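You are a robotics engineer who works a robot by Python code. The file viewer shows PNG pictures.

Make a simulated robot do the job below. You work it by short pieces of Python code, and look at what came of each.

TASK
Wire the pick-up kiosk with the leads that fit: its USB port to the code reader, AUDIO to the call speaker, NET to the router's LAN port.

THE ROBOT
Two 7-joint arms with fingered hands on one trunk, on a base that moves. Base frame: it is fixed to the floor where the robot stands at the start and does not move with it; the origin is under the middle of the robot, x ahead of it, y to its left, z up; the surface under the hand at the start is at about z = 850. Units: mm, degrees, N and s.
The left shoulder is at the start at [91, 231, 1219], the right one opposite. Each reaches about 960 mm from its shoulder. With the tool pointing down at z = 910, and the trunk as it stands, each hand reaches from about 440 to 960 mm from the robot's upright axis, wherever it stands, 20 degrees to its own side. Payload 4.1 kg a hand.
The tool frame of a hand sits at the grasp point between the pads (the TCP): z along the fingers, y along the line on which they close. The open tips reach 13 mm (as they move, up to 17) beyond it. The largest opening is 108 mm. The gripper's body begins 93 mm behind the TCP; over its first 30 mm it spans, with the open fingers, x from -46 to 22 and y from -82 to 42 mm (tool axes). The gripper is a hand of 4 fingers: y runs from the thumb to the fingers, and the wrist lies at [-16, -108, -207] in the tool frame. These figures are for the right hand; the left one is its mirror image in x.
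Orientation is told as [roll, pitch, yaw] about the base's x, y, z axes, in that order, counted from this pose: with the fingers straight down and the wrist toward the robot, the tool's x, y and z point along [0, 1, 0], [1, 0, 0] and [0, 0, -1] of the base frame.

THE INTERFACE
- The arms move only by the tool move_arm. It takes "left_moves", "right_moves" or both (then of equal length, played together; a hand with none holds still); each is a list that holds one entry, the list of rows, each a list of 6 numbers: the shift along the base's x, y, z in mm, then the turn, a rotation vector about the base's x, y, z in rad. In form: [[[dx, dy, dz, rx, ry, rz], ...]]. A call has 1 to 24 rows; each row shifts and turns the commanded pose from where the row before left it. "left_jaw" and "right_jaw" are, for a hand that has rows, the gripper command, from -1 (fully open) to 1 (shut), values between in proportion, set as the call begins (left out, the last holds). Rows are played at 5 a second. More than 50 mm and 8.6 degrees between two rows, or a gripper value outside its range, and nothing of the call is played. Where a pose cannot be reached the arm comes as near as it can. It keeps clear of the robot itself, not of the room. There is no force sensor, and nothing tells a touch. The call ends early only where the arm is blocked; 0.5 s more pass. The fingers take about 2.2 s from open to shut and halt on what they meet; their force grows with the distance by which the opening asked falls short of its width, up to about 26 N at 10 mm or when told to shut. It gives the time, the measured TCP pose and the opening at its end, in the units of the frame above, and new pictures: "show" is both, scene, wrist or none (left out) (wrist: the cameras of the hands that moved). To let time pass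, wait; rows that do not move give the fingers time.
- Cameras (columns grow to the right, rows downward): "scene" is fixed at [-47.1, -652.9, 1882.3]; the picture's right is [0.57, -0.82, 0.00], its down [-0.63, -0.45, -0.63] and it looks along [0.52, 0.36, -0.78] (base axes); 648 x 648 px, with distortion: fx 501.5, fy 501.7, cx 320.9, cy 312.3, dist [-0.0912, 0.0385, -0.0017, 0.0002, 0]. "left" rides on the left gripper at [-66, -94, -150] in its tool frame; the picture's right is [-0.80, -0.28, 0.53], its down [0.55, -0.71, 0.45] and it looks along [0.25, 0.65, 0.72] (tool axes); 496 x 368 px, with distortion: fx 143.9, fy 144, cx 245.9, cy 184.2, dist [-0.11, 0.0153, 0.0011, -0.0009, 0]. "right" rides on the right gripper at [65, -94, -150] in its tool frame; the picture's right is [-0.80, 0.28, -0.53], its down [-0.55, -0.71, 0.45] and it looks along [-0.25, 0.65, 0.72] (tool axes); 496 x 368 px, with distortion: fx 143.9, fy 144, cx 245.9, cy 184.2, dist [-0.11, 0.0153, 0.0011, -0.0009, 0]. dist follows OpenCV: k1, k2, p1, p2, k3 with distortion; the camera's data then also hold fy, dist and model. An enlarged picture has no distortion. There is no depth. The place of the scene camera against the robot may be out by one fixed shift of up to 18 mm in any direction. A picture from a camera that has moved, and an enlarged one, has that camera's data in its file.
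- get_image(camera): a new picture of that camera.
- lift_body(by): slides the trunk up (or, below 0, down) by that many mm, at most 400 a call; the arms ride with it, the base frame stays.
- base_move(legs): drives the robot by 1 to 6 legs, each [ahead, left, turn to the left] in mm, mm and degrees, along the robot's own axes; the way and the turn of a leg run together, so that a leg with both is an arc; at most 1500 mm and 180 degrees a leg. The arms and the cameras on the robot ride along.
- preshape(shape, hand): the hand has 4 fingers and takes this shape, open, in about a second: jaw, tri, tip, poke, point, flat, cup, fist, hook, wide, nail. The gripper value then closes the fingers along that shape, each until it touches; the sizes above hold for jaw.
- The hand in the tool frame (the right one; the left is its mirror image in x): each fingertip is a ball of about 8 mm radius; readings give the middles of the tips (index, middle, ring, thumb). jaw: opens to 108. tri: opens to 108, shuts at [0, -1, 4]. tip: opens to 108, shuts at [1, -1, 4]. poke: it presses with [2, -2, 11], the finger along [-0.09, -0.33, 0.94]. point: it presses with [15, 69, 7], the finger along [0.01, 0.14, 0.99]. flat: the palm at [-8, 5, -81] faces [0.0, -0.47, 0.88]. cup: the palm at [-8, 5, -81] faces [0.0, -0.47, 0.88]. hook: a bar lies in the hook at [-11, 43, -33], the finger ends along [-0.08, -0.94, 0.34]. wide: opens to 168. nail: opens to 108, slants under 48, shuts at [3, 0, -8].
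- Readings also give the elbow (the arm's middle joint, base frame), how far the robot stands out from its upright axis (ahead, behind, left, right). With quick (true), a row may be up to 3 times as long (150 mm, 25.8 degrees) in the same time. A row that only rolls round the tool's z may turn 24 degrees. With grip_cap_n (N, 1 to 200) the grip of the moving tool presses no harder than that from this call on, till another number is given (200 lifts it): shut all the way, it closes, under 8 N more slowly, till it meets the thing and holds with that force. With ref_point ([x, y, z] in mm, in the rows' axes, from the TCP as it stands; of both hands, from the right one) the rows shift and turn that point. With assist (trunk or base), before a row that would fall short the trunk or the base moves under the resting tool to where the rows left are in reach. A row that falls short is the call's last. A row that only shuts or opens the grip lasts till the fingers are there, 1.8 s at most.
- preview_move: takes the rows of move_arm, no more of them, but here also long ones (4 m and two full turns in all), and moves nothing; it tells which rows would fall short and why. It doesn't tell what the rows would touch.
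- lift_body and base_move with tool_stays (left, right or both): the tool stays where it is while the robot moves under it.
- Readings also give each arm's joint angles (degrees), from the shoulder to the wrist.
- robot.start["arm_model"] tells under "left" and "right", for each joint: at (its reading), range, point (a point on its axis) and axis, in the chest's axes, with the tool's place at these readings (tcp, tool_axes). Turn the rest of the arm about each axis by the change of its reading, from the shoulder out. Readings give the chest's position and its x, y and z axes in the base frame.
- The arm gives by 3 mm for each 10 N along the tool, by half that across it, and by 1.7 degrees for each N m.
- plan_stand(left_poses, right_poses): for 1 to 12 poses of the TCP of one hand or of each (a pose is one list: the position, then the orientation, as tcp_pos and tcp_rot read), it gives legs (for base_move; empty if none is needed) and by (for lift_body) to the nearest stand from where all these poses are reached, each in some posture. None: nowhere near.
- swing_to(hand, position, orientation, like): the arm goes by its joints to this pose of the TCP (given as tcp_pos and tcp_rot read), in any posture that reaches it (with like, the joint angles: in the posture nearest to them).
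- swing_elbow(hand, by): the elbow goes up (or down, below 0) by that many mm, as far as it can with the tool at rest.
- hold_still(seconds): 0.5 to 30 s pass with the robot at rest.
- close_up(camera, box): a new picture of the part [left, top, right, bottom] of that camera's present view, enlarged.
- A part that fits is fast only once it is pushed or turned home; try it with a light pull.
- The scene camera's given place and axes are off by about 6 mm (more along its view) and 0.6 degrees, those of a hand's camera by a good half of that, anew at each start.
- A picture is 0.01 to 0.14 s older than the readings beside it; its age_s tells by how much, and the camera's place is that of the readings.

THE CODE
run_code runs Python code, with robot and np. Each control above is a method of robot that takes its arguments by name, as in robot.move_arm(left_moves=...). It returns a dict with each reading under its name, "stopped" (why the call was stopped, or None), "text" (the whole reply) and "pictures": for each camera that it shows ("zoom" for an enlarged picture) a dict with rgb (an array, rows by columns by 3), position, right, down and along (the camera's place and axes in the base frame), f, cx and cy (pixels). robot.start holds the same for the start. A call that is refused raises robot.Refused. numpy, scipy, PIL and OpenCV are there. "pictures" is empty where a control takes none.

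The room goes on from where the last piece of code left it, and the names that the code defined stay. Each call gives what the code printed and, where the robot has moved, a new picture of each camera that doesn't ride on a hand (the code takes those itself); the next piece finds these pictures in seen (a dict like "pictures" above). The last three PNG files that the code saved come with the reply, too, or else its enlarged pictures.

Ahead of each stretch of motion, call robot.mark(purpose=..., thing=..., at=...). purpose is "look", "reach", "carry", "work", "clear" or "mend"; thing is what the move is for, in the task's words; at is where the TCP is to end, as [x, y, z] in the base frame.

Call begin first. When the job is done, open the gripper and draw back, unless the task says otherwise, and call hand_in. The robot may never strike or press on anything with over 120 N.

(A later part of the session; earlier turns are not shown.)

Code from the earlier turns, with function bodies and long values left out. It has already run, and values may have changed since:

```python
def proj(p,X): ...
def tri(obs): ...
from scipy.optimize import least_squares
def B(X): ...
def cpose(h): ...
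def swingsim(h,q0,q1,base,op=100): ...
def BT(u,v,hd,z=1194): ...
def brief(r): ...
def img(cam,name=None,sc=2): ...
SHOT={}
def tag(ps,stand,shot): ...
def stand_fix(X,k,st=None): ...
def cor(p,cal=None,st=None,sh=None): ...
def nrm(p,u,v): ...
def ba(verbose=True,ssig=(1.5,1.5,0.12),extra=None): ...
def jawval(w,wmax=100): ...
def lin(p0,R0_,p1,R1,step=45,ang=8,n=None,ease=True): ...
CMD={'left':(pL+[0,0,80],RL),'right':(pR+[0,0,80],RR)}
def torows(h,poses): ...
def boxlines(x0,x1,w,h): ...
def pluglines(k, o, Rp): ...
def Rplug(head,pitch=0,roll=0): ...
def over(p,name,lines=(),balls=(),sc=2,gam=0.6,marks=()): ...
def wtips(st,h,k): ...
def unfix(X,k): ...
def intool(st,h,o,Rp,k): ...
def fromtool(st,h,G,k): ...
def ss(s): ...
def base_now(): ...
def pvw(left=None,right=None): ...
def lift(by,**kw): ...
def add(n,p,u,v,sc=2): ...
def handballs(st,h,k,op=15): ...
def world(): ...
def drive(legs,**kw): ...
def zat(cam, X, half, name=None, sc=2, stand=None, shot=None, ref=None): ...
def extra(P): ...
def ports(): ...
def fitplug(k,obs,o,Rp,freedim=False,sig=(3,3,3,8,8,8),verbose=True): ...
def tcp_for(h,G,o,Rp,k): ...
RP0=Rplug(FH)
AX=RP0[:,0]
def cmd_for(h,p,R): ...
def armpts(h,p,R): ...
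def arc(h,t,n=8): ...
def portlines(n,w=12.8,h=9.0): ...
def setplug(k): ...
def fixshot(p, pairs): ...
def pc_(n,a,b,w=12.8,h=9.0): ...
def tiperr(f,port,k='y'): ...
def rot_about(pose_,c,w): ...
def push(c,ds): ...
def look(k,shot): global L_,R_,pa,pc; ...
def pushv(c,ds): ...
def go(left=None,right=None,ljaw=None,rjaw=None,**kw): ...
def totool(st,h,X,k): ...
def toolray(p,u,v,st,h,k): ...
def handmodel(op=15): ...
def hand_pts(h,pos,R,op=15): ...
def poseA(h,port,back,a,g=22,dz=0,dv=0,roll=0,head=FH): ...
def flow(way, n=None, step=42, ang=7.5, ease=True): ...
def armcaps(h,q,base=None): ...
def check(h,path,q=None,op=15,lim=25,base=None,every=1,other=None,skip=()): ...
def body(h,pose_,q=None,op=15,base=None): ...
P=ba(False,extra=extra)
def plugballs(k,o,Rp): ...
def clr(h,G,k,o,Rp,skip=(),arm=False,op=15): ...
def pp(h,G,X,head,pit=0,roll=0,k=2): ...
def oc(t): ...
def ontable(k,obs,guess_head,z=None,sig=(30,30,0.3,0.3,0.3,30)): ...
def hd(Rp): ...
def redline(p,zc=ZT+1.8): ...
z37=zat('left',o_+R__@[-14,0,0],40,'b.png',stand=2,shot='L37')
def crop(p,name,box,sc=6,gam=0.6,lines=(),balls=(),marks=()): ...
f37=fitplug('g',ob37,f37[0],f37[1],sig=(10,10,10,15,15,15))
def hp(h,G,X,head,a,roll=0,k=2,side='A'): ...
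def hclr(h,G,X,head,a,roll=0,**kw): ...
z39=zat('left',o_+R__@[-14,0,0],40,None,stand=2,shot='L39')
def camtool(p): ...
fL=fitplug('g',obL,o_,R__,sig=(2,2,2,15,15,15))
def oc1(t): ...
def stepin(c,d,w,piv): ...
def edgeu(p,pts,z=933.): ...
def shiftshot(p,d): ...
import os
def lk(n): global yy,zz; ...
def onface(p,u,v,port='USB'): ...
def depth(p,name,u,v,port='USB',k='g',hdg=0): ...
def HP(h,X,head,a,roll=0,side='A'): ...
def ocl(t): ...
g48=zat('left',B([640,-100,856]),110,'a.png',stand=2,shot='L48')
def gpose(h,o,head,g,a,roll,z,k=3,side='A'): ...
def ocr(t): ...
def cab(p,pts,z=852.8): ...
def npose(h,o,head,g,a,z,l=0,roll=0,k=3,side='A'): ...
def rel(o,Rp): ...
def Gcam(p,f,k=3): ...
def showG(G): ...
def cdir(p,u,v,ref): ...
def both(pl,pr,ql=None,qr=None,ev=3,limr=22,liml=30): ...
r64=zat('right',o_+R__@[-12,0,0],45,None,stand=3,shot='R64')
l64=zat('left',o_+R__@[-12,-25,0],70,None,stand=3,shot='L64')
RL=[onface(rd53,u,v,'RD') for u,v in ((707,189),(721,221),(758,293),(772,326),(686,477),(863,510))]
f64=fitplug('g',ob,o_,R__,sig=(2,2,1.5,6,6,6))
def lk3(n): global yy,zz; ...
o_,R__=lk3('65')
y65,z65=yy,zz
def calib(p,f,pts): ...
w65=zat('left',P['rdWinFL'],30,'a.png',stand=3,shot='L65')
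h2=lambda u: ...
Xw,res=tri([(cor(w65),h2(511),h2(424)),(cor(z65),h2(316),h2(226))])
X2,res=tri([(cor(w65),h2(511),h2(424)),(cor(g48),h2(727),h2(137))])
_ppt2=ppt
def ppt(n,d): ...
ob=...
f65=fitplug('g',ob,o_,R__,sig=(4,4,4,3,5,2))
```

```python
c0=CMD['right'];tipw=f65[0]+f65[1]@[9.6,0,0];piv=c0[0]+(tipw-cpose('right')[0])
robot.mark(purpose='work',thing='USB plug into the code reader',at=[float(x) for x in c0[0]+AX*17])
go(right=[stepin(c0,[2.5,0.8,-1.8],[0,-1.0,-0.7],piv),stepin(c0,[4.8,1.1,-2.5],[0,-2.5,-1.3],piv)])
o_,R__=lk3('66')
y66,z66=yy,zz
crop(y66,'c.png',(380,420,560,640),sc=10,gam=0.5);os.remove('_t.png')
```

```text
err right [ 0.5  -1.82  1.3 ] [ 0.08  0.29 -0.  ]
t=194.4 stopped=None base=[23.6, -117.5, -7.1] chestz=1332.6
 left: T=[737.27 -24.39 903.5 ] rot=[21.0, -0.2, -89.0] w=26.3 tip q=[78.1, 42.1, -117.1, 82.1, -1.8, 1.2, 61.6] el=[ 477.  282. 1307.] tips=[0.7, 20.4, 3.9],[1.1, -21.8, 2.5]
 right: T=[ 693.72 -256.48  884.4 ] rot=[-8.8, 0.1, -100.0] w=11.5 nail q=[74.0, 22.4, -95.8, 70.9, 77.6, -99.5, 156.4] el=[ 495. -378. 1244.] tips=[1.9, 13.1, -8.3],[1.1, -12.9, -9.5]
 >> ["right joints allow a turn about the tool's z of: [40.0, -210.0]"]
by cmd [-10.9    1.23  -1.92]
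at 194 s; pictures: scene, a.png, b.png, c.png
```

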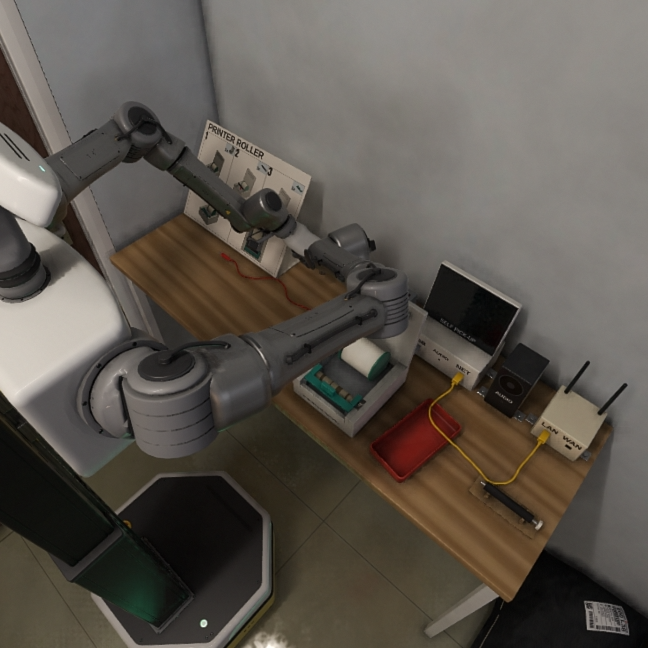

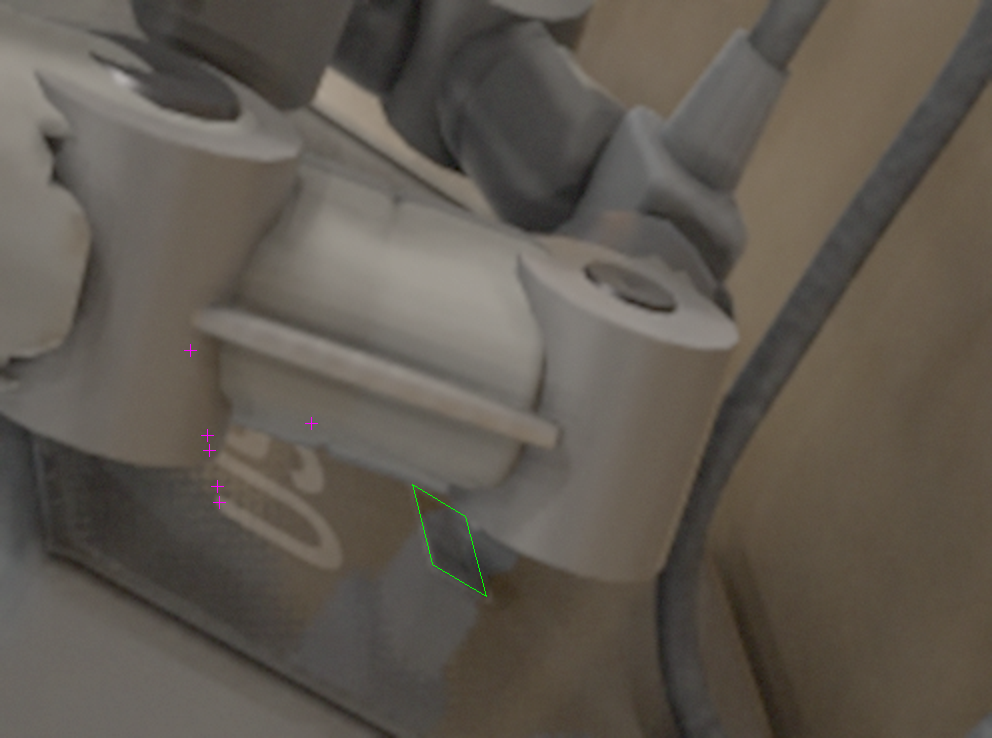

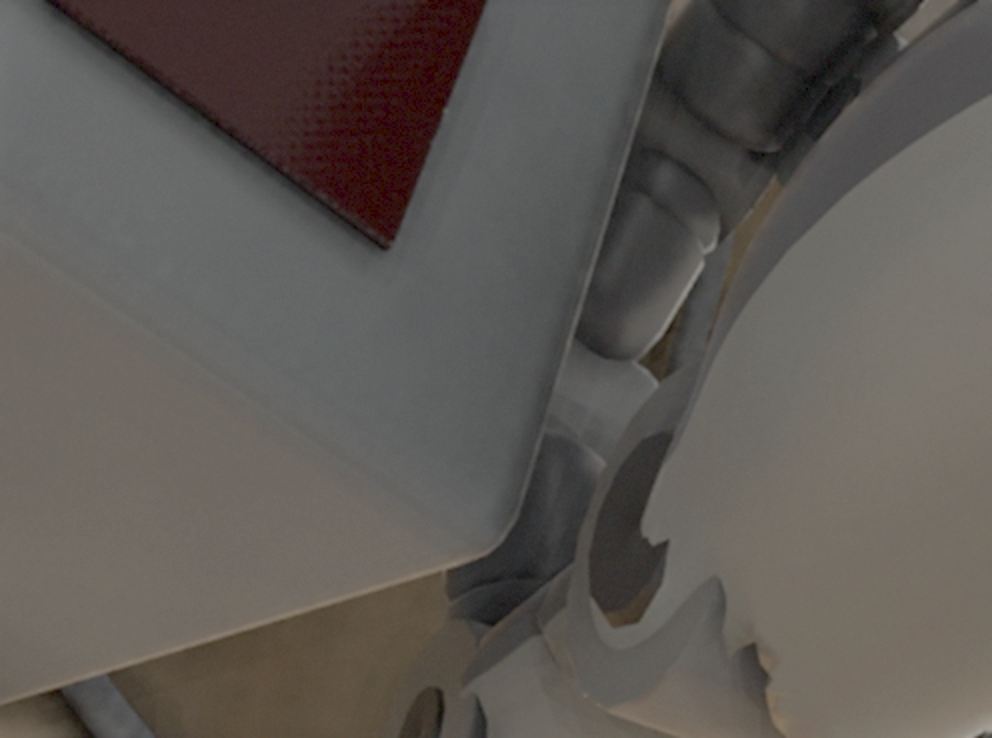

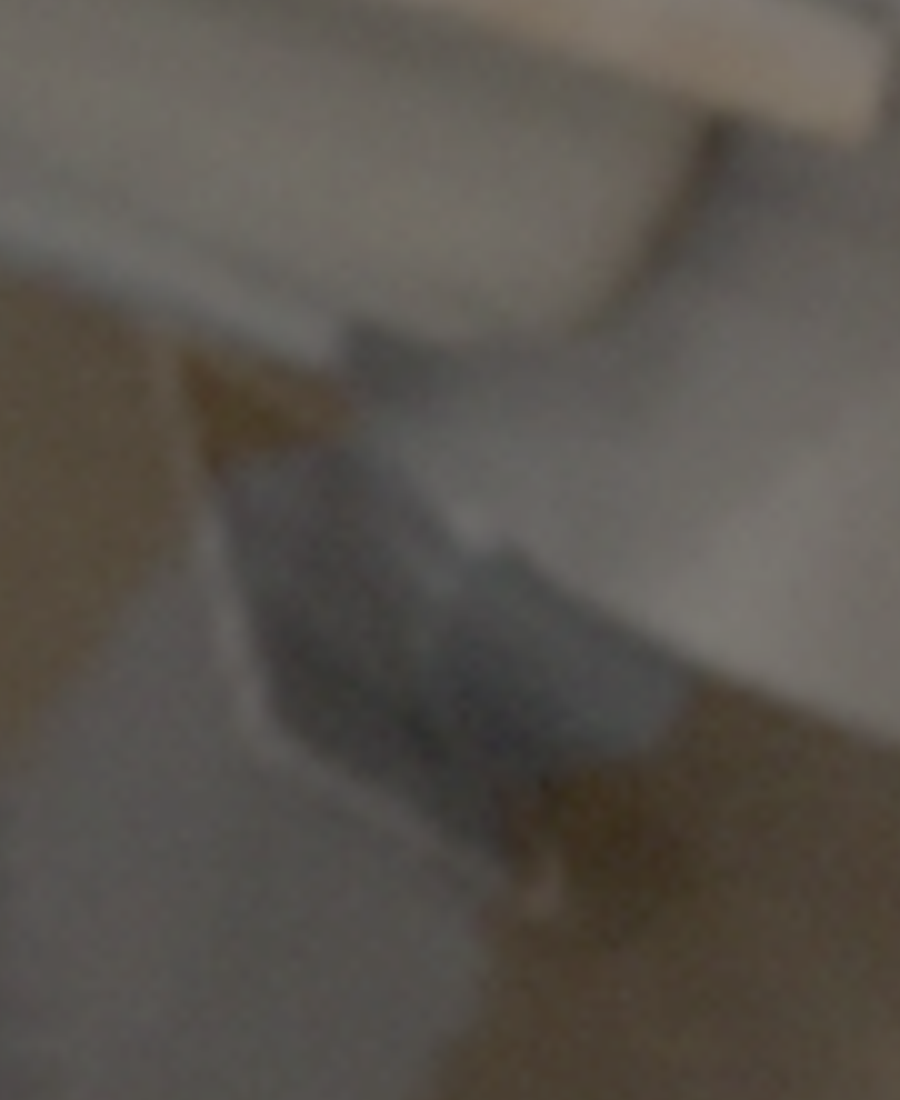

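```python
SHOT['L66']=SHOT['L65'].copy()
fixshot(y66,[(pc_('RD',-1,1,13.5,5.8),416,489),(pc_('RD',1,-1,13.5,5.8),486,597),(pc_('RD',1,1,13.5,5.8),434,564)])
Xwin=(Xw*0.7+X2*0.3)
def fixpos(p,pairs):
    k=p['shot'];s0=SHOT[k].copy()
    def f(x):
        sh=dict(SHOT);sh[k]=np.concatenate([x,s0[3:]]);q=cor(p,sh=sh);res=[x/1.0]
        for X,u,v in pairs: res.append((proj(q,X)[0]-[h2(u),h2(v)])*np.linalg.norm(X-q['position'])/q['f']/0.15)
        return np.concatenate(res)
    s=least_squares(f,s0[:3]);SHOT[k]=np.concatenate([s.x,s0[3:]]);print(k,s.x)
fixpos(z66,[(Xwin,389,249)])
ob=[(y66,'r-t',639,107),(y66,'r+b',745,240),(y66,'c+b',512,569),(y66,'rel',766,50),(z66,'r-t',657,378)]
f66=fitplug('g',ob,P['RD']-AX*11,Rplug(0.4,-2,1.8),sig=(4,4,4,2,4,1.5))
print('tip',RP0.T@(f66[0]+f66[1]@[9.6,0,0]-P['RD']))
q=cor(y66);print([(2*(proj(q,P['RD']+RP0@e)-proj(q,P['RD'])))[0].round(1) for e in np.eye(3)])
crop(y66,'a.png',(380,0,800,640),sc=4,gam=0.5,lines=pluglines('g',*f66[:2])+portlines('RD',13.5,5.8));os.remove('_t.png')
```

```text
L66 shot [ 0.03  0.07 -0.05  0.03 -0.01 -0.03] res [-0.2 -0.3  0.2  0.1  0.   0.2]
R66 [ 0.2  -1.73  0.16]
plug at [ 716.48 -258.7   888.43] roll,pitch(up),head [ 1.64 -2.6  -0.45] delta [ 0.35 -0.31 -1.32 -0.13  0.57 -0.86] dims [27.41 15.29  8.93  8.21 11.78  4.48 10.  ] 
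 res [0.3 0.5 0.4 0.5 0.3]
tip [-1.1  -0.25 -1.78]
[array([-6. ,  9.2]), array([1.6, 5.9]), array([-9.2, -5.5])]
at 194 s; pictures: a.png
```

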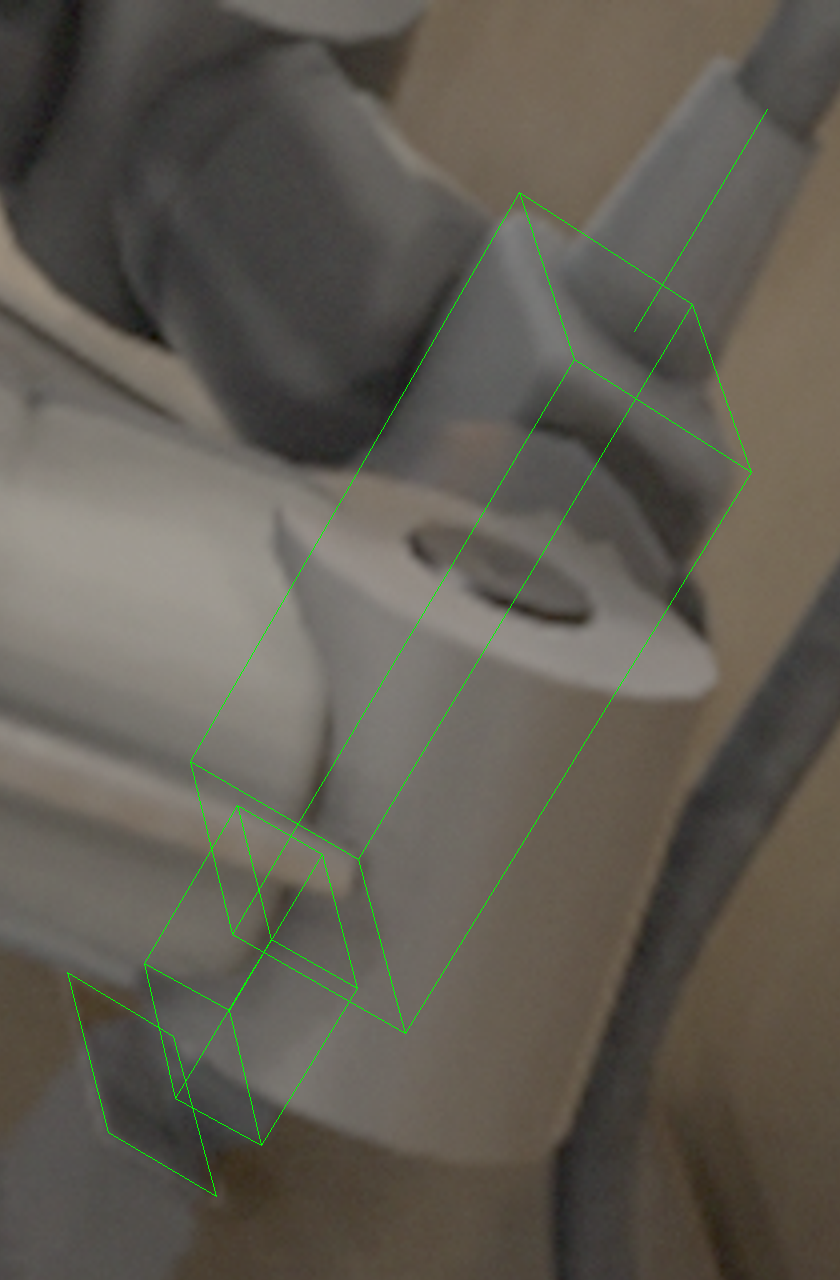

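```python
c1=CMD['right']
go(right=pushv(c1,[[0,0.2,2.0]]))
o_,R__=lk3('67')
y67,z67=yy,zz
crop(y67,'c.png',(380,420,560,640),sc=10,gam=0.5);os.remove('_t.png')
```

```text
err right [-1.07 -1.52  1.3 ] [ 0.08  0.29 -0.  ]
t=195.8 stopped=None base=[23.6, -117.5, -7.1] chestz=1332.6
 left: T=[737.27 -24.39 903.5 ] rot=[21.0, -0.2, -89.0] w=26.3 tip q=[78.1, 42.1, -117.1, 82.1, -1.8, 1.2, 61.6] el=[ 477.  282. 1307.] tips=[0.7, 20.4, 3.9],[1.1, -21.8, 2.5]
 right: T=[ 692.14 -255.97  886.4 ] rot=[-8.8, 0.1, -100.0] w=11.5 nail q=[74.1, 22.6, -95.6, 71.4, 77.7, -99.7, 156.6] el=[ 499. -382. 1246.] tips=[1.9, 13.1, -8.3],[1.1, -12.9, -9.5]
 >> ["right joints allow a turn about the tool's z of: [40.0, -220.0]"]
by cmd [-10.9    1.43   0.08]
at 196 s; pictures: scene, a.png, b.png, c.png
```

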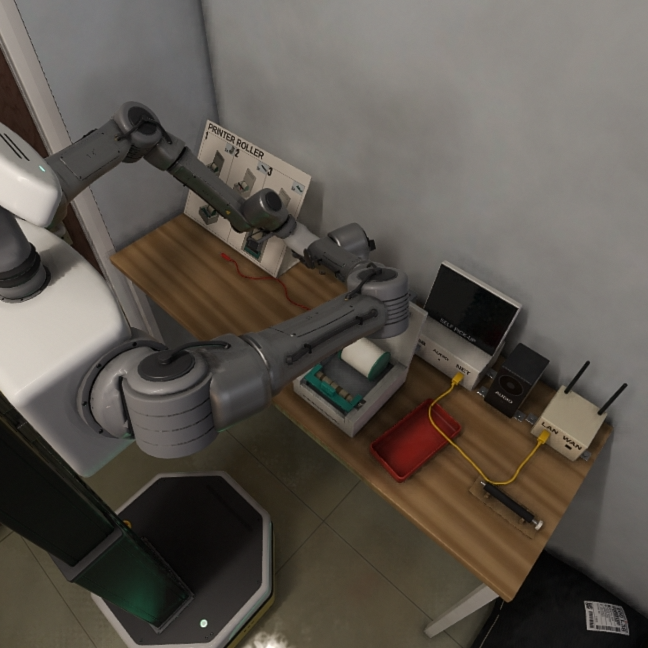

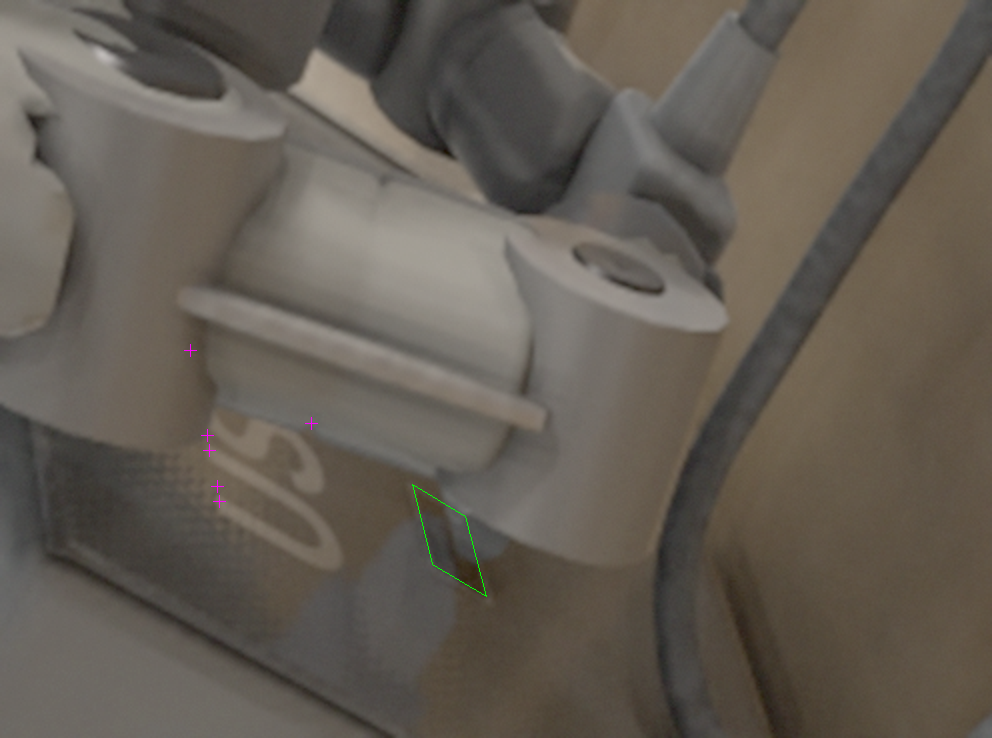

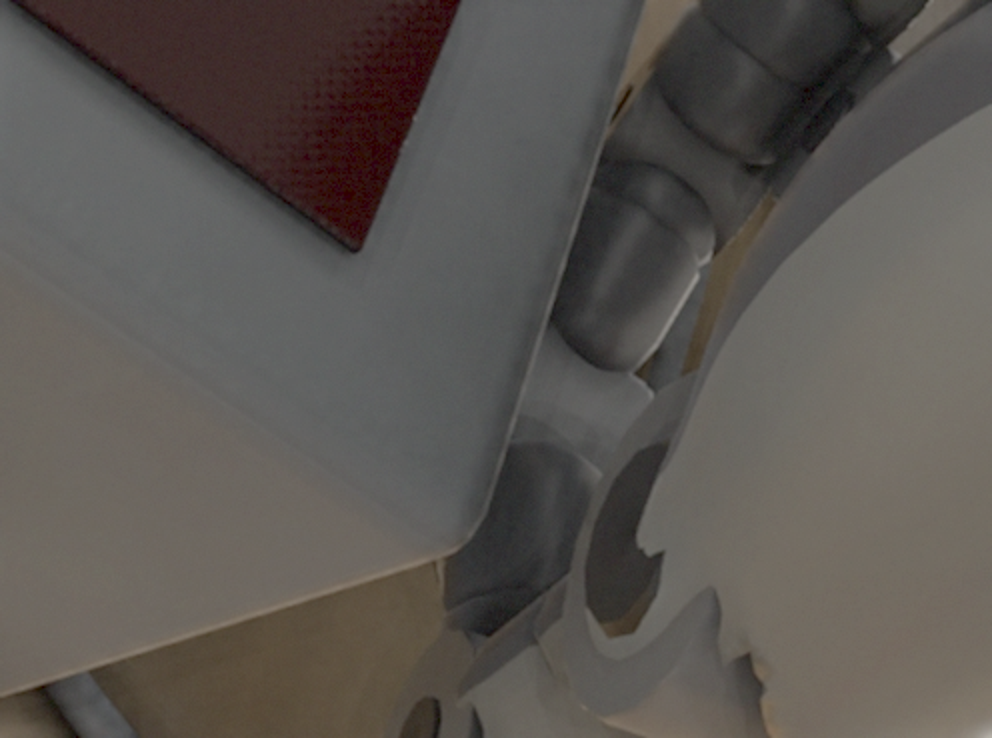

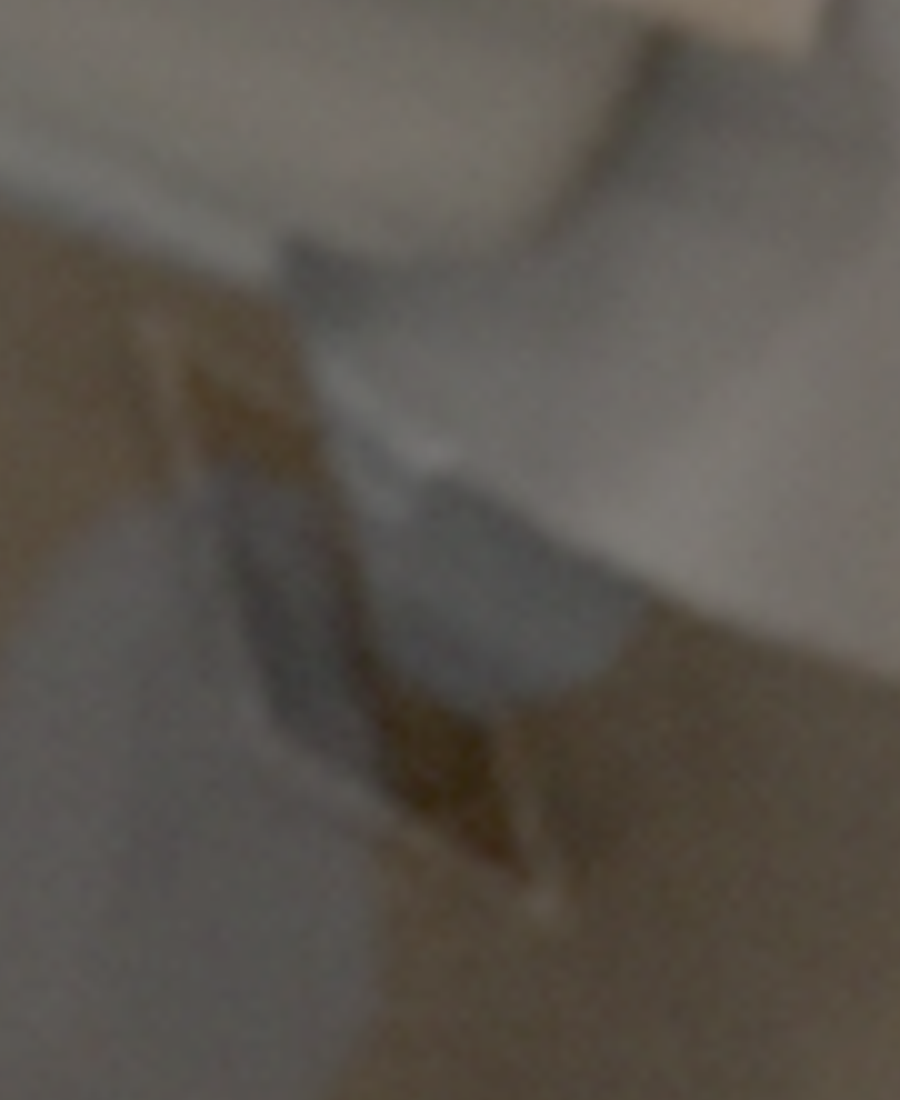

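```python
SHOT['L67']=SHOT['L66'].copy()
fixpos(z67,[(Xwin,358,252)])
ob=[(y67,'r-t',628,89),(y67,'r+b',735,220),(y67,'c+b',500,556),(y67,'t+b',474,561),(y67,'t+t',455,551),(y67,'rel',757,33),(z67,'r-t',652,391)]
f67=fitplug('g',ob,P['RD']-AX*11,Rplug(0.4,-2,1.8),sig=(4,4,4,2,4,1.5))
print('tip',RP0.T@(f67[0]+f67[1]@[9.6,0,0]-P['RD']))
```

```text
R67 [ 0.71 -1.99  0.22]
plug at [ 715.67 -257.7   890.65] roll,pitch(up),head [ 1.82 -1.91  0.13] delta [-0.52  0.76  0.84  0.03 -0.1  -0.27] dims [27.41 15.29  8.93  8.21 11.78  4.48 10.  ] 
 res [0.3 0.3 0.5 0.1 0.2 0.4 0.6]
tip [-1.91  0.84  0.56]
at 196 s; pictures: none, as the robot has not moved
```

```python
c2=CMD['right'];piv=c2[0]+(f67[0]+f67[1]@[9.6,0,0]-cpose('right')[0])
go(right=[stepin(c2,[3.2,-0.2,0],[0,-0.6,0],piv),stepin(c2,[6.5,-0.2,0],[0,-1.6,0],piv)])
o_,R__=lk3('68')
y68,z68=yy,zz
crop(y68,'c.png',(380,420,560,640),sc=10,gam=0.5);os.remove('_t.png')
```

```text
err right [-2.6  -1.72  1.32] [0.31 0.25 0.1 ]
t=196.7 stopped=None base=[23.5, -117.5, -7.1] chestz=1333.7
 left: T=[737.43 -24.07 903.4 ] rot=[21.1, -0.2, -89.0] w=26.3 tip q=[77.7, 41.9, -116.9, 81.5, -1.8, 1.4, 61.5] el=[ 479.  281. 1303.] tips=[0.7, 20.4, 3.9],[1.1, -21.8, 2.5]
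 right: T=[ 697.24 -256.44  885.5 ] rot=[-7.2, 0.4, -99.9] w=11.6 nail q=[74.5, 22.4, -96.9, 71.1, 77.5, -98.0, 157.4] el=[ 500. -378. 1250.] tips=[1.9, 13.1, -8.3],[1.1, -12.9, -9.5]
 >> ["right joints allow a turn about the tool's z of: [40.0, -220.0]"]
by cmd [-4.42  1.23 -0.21]
at 197 s; pictures: scene, a.png, b.png, c.png
```

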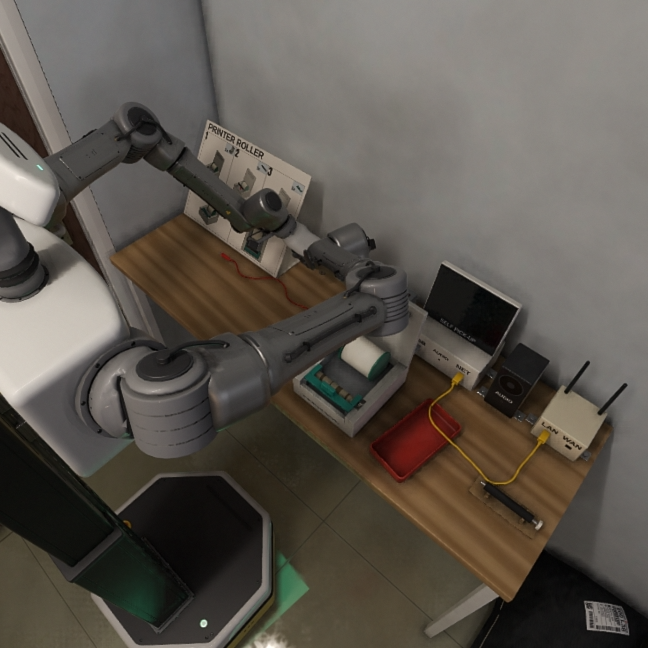

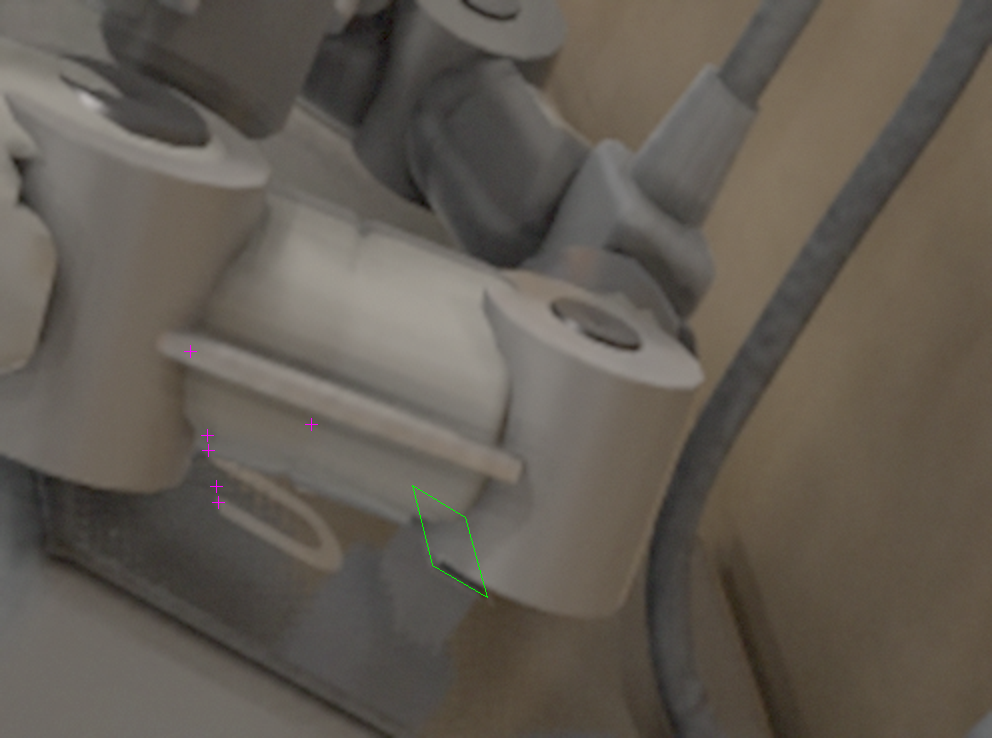

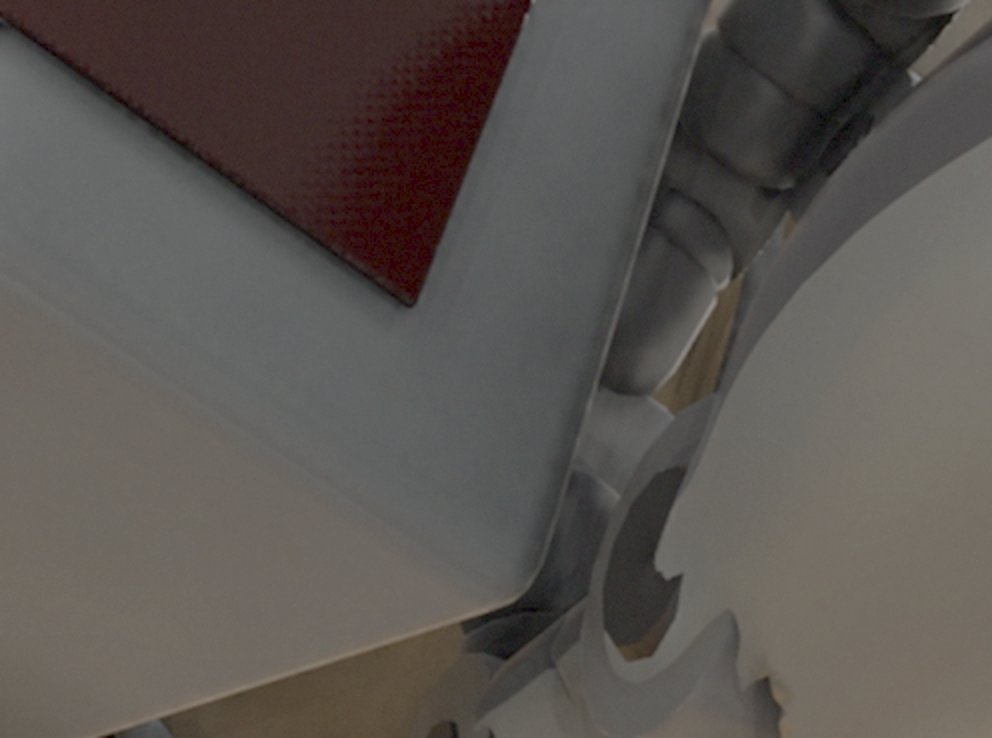

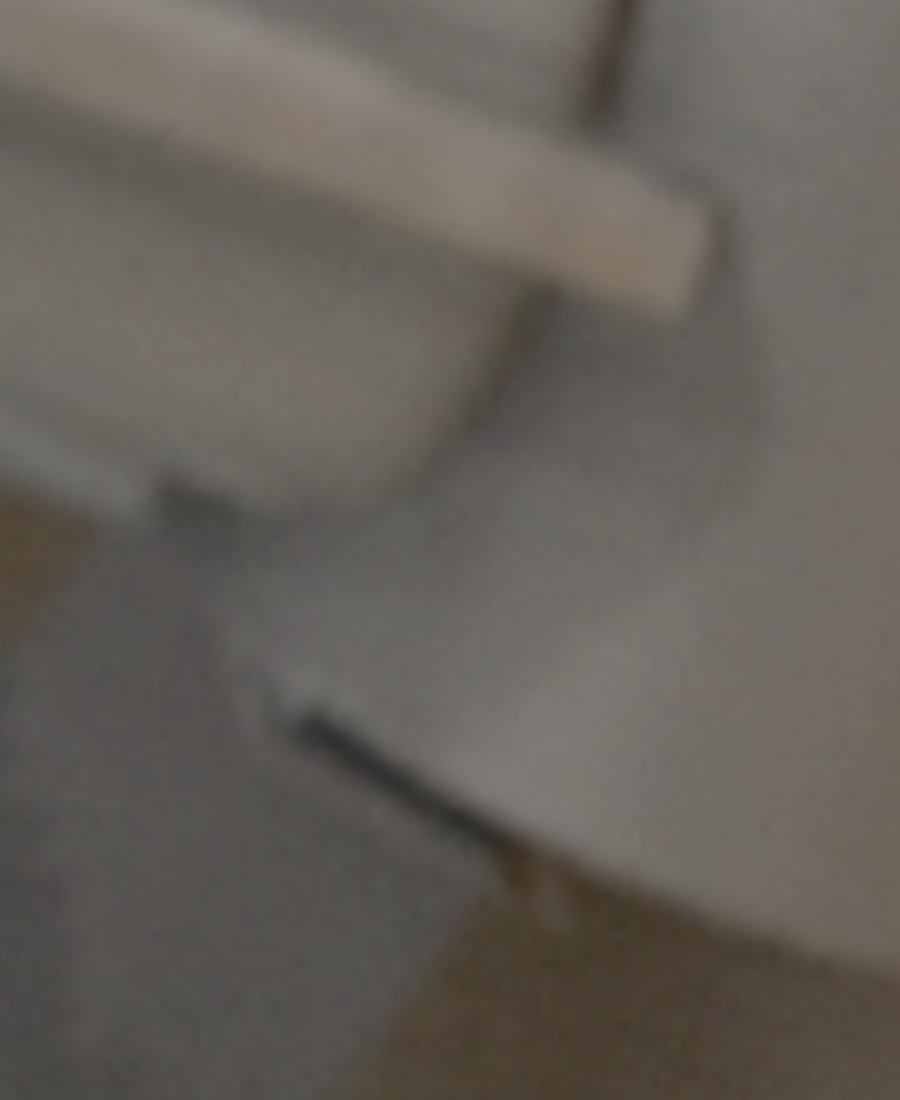

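```python
SHOT['L68']=SHOT['L66'].copy()
print('before',[depth(y68,n,u,v,'RD') for n,u,v in (('rel',733,86),('r-t',607,140),('r+b',713,272))])
c3=CMD['right'];piv=c3[0]+c3[1]@[1.5,0,-7]
go(right=[stepin(c3,[2.7,0,0],[0,-1.2,0],piv),stepin(c3,[5.4,0,0],[0,-2.4,0],piv),stepin(c3,[8,0,0],[0,-3.5,0],piv)])
o_,R__=lk3('69')
y69,z69=yy,zz
over(y69,'a.png',lines=pluglines('g',P['RD'],RP0),gam=0.5,marks=RL)
```

```text
before [array([-7.38,  1.18]), array([-6.77,  0.82]), array([-6.94,  0.87])]
 err right [-2.59 -1.29  0.65] [ 0.17  0.27 -0.22]
t=198.0 stopped=None base=[23.6, -117.5, -7.0] chestz=1334.0
 left: T=[737.03 -24.12 903.5 ] rot=[21.1, -0.2, -89.0] w=26.3 tip q=[77.7, 41.8, -116.9, 81.4, -1.7, 1.5, 61.4] el=[ 477.  279. 1301.] tips=[0.7, 20.4, 3.9],[1.1, -21.8, 2.5]
 right: T=[ 705.66 -256.08  884.7 ] rot=[-3.7, 0.4, -100.2] w=11.6 nail q=[74.3, 22.9, -97.3, 72.2, 75.0, -96.5, 160.2] el=[ 496. -380. 1251.] tips=[3.1, 12.8, -8.1],[1.1, -12.9, -9.5]
 >> ["right joints allow a turn about the tool's z of: [40.0, -220.0]"]
by cmd [3.63 1.23 1.06]
at 198 s; pictures: scene, b.png, c.png, a.png
```

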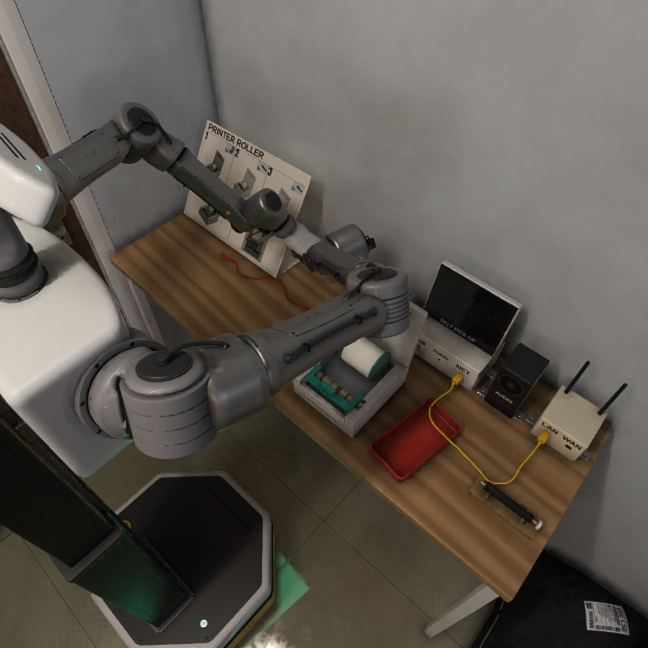

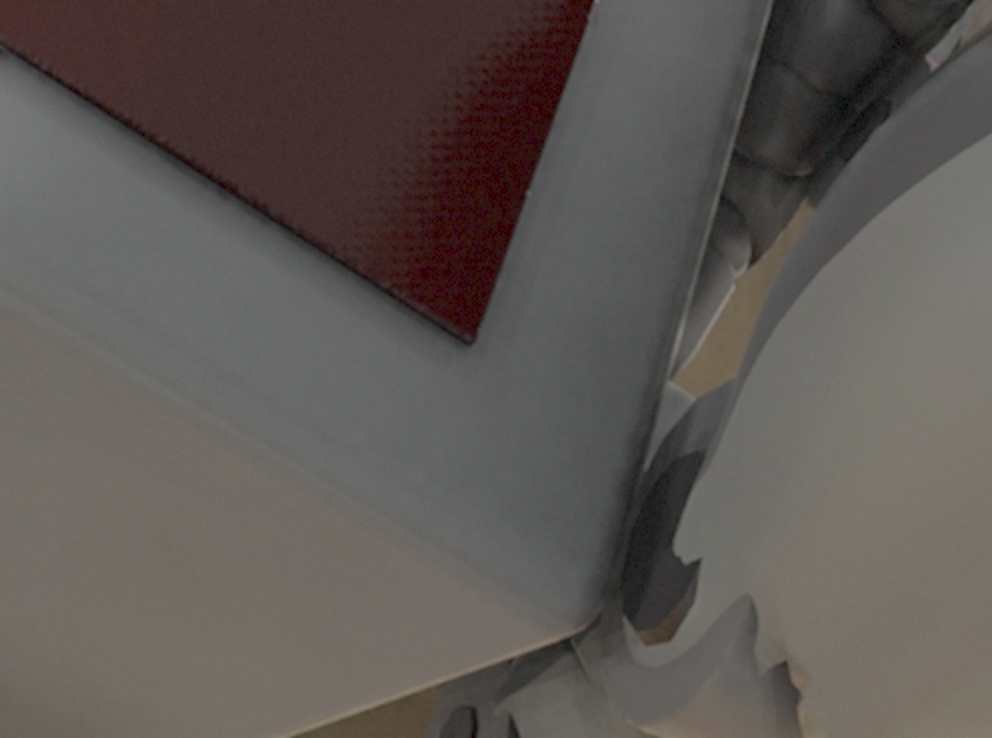

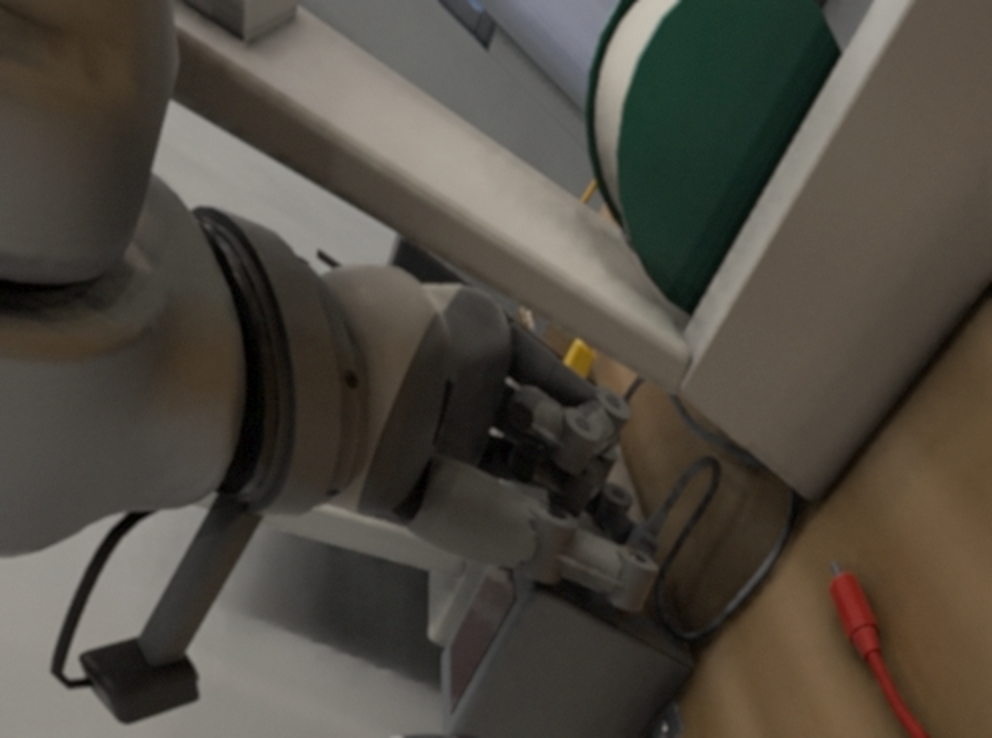

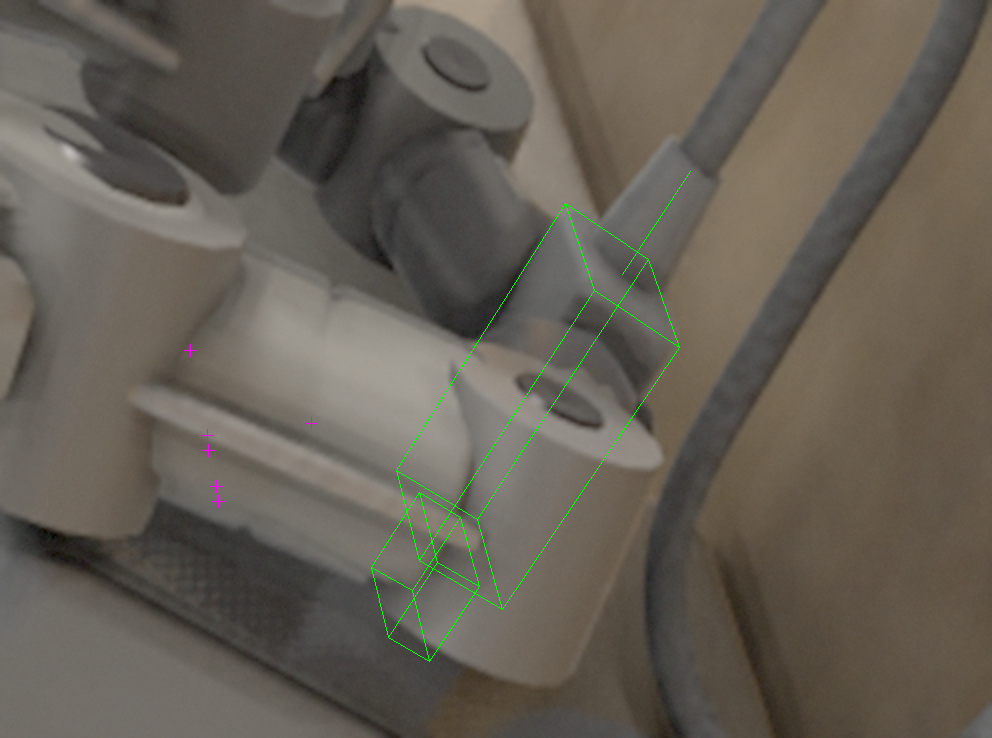

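```python
SHOT['L69']=SHOT['L66'].copy()
print('before',[depth(y69,n,u,v,'RD') for n,u,v in (('rel',696,156),('r-t',570,211),('r+b',676,343))])
c4=CMD['right']
go(right=pushv(c4,[[1.4,0,0],[2.8,0,0]]))
o_,R__=lk3('70')
y70,z70=yy,zz
SHOT['L70']=SHOT['L66'].copy()
over(y70,'a.png',lines=pluglines('g',P['RD'],RP0),gam=0.5,marks=RL)
```

```text
before [array([-1.32,  0.49]), array([-0.31,  0.16]), array([-0.5,  0. ])]
 err right [-4.85  0.01  0.25] [ 0.02 -0.01 -0.12]
t=198.9 stopped=None base=[23.5, -117.5, -7.1] chestz=1333.8
 left: T=[736.76 -22.74 904.3 ] rot=[21.1, -0.2, -89.0] w=26.3 tip q=[77.7, 41.7, -116.9, 81.2, -1.7, 1.6, 61.4] el=[ 477.  279. 1301.] tips=[0.7, 20.4, 3.9],[1.1, -21.8, 2.5]
 right: T=[ 706.2 -254.8  884.3] rot=[-3.4, 0.3, -100.1] w=11.7 nail q=[74.3, 22.4, -97.4, 71.3, 74.9, -96.5, 159.8] el=[ 498. -380. 1246.] tips=[3.1, 12.8, -8.1],[1.1, -12.9, -9.5]
 >> ["right joints allow a turn about the tool's z of: [40.0, -220.0]"]
by cmd [6.43 1.23 1.06]
at 199 s; pictures: scene, b.png, c.png, a.png
```

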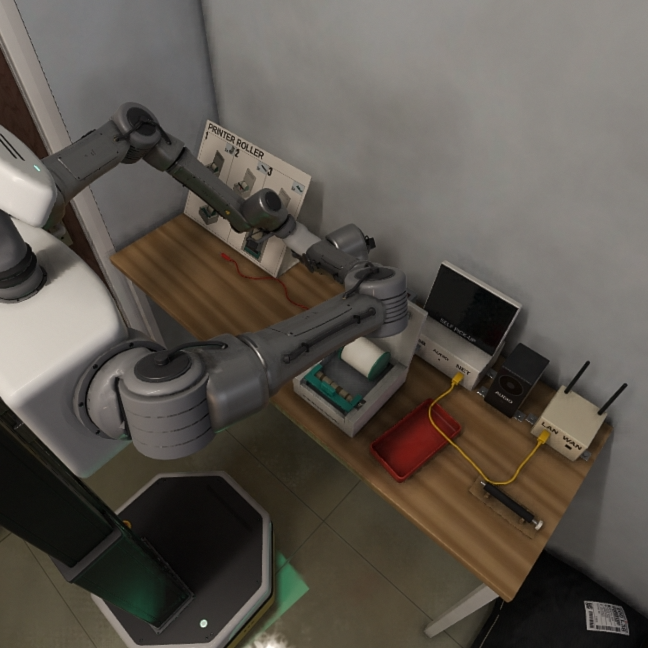

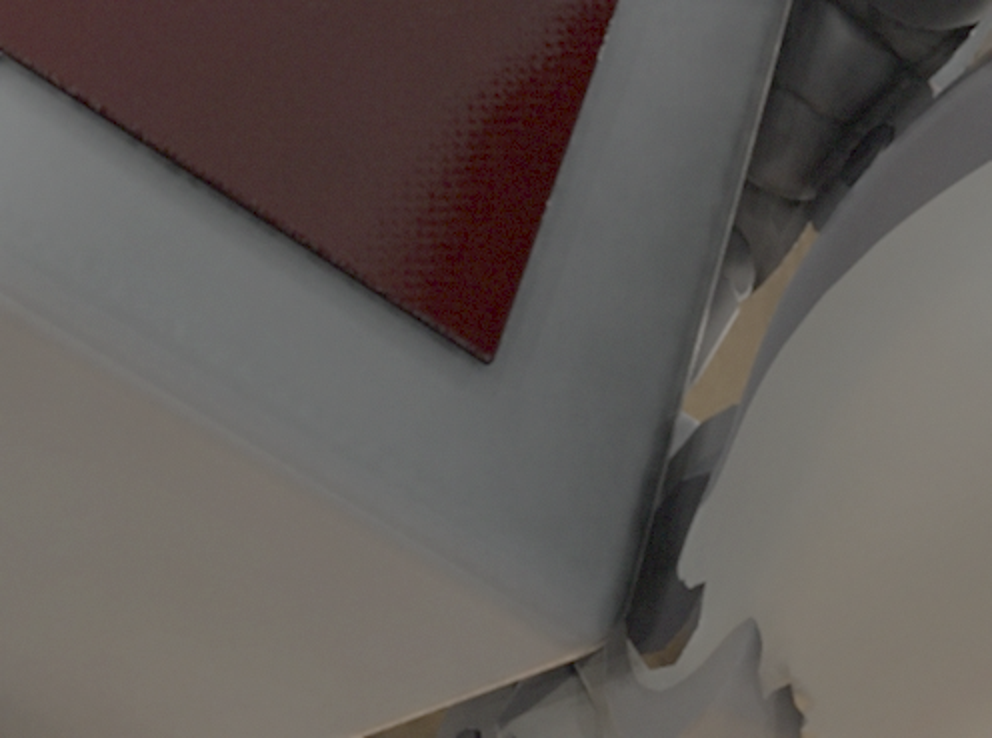

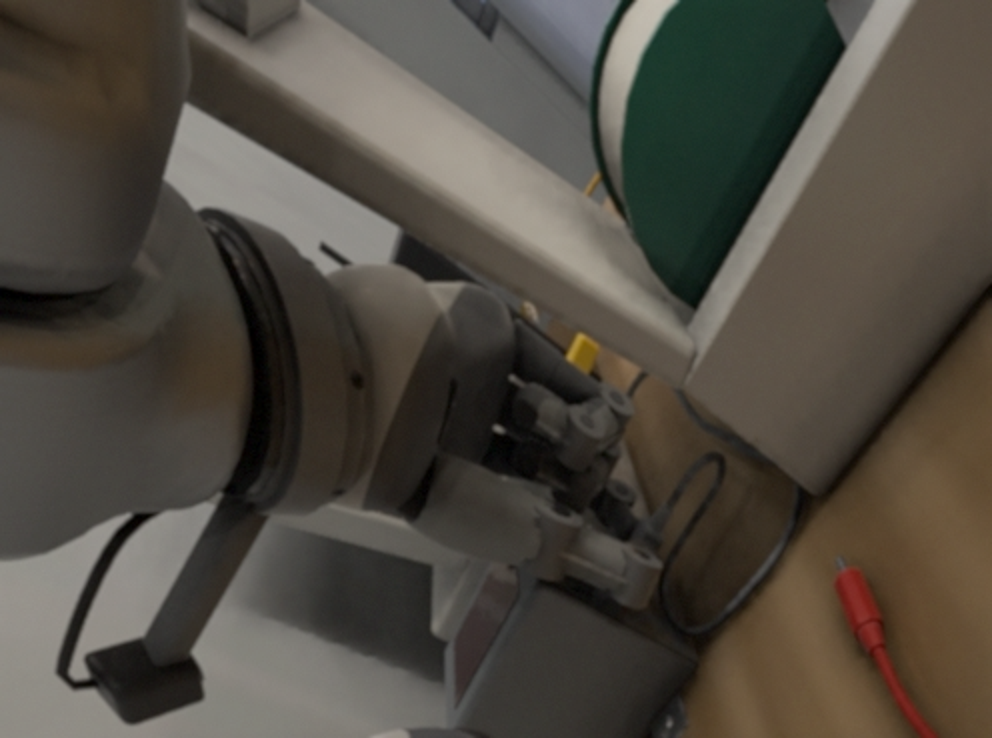

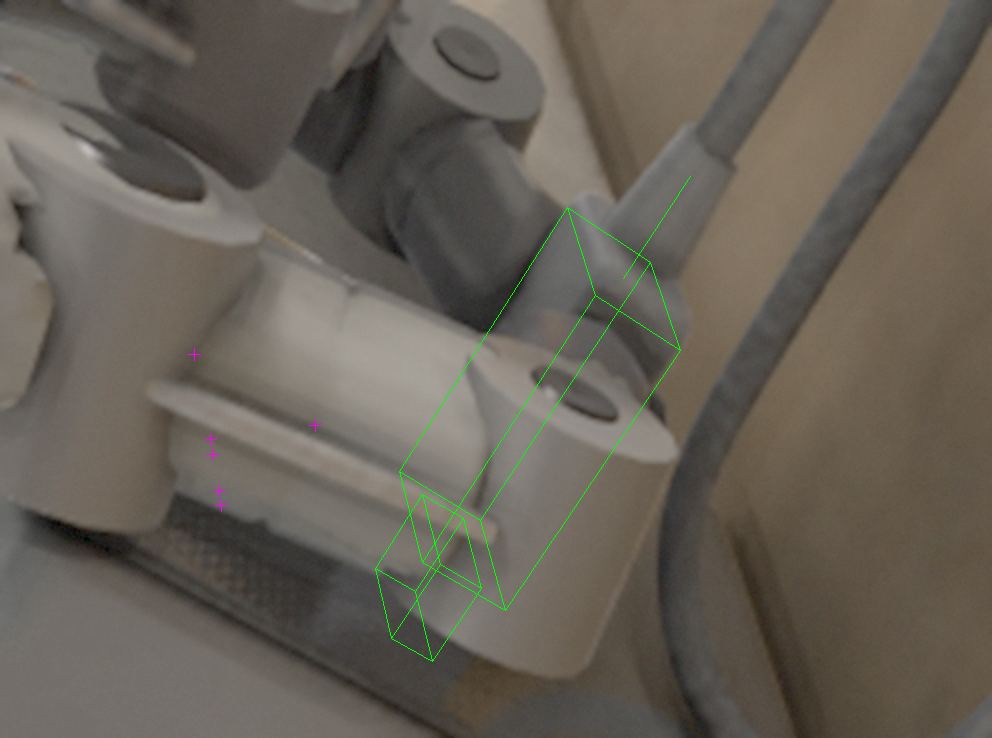

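```python
c5=CMD['right']
robot.mark(purpose='work',thing='light pull on the USB plug in the reader',at=[float(x) for x in c5[0]-AX*6.5])
go(right=pushv(c5,[[-3.3,0,0],[-6.5,0,0]]))
o_,R__=lk3('71')
y71,z71=yy,zz
SHOT['L71']=SHOT['L66'].copy()
over(y71,'a.png',lines=pluglines('g',P['RD'],RP0),gam=0.5,marks=RL)
```

```text
err right [ 0.6  -1.29  0.35] [ 0.01 -0.11 -0.22]
t=199.8 stopped=None base=[23.9, -117.5, -7.0] chestz=1335.4
 left: T=[737.99 -23.69 903.1 ] rot=[21.0, -0.2, -89.0] w=26.3 tip q=[77.7, 41.9, -116.9, 81.6, -1.8, 1.4, 61.5] el=[ 478.  281. 1303.] tips=[0.7, 20.4, 3.9],[1.1, -21.8, 2.5]
 right: T=[ 705.15 -256.04  884.4 ] rot=[-3.3, 0.3, -100.2] w=11.5 nail q=[74.3, 23.1, -97.2, 73.0, 74.7, -96.9, 161.0] el=[ 498. -381. 1247.] tips=[3.1, 12.8, -8.1],[1.1, -12.9, -9.5]
 >> ["right joints allow a turn about the tool's z of: [40.0, -220.0]"]
by cmd [-0.07  1.23  1.06]
at 200 s; pictures: scene, b.png, c.png, a.png
```

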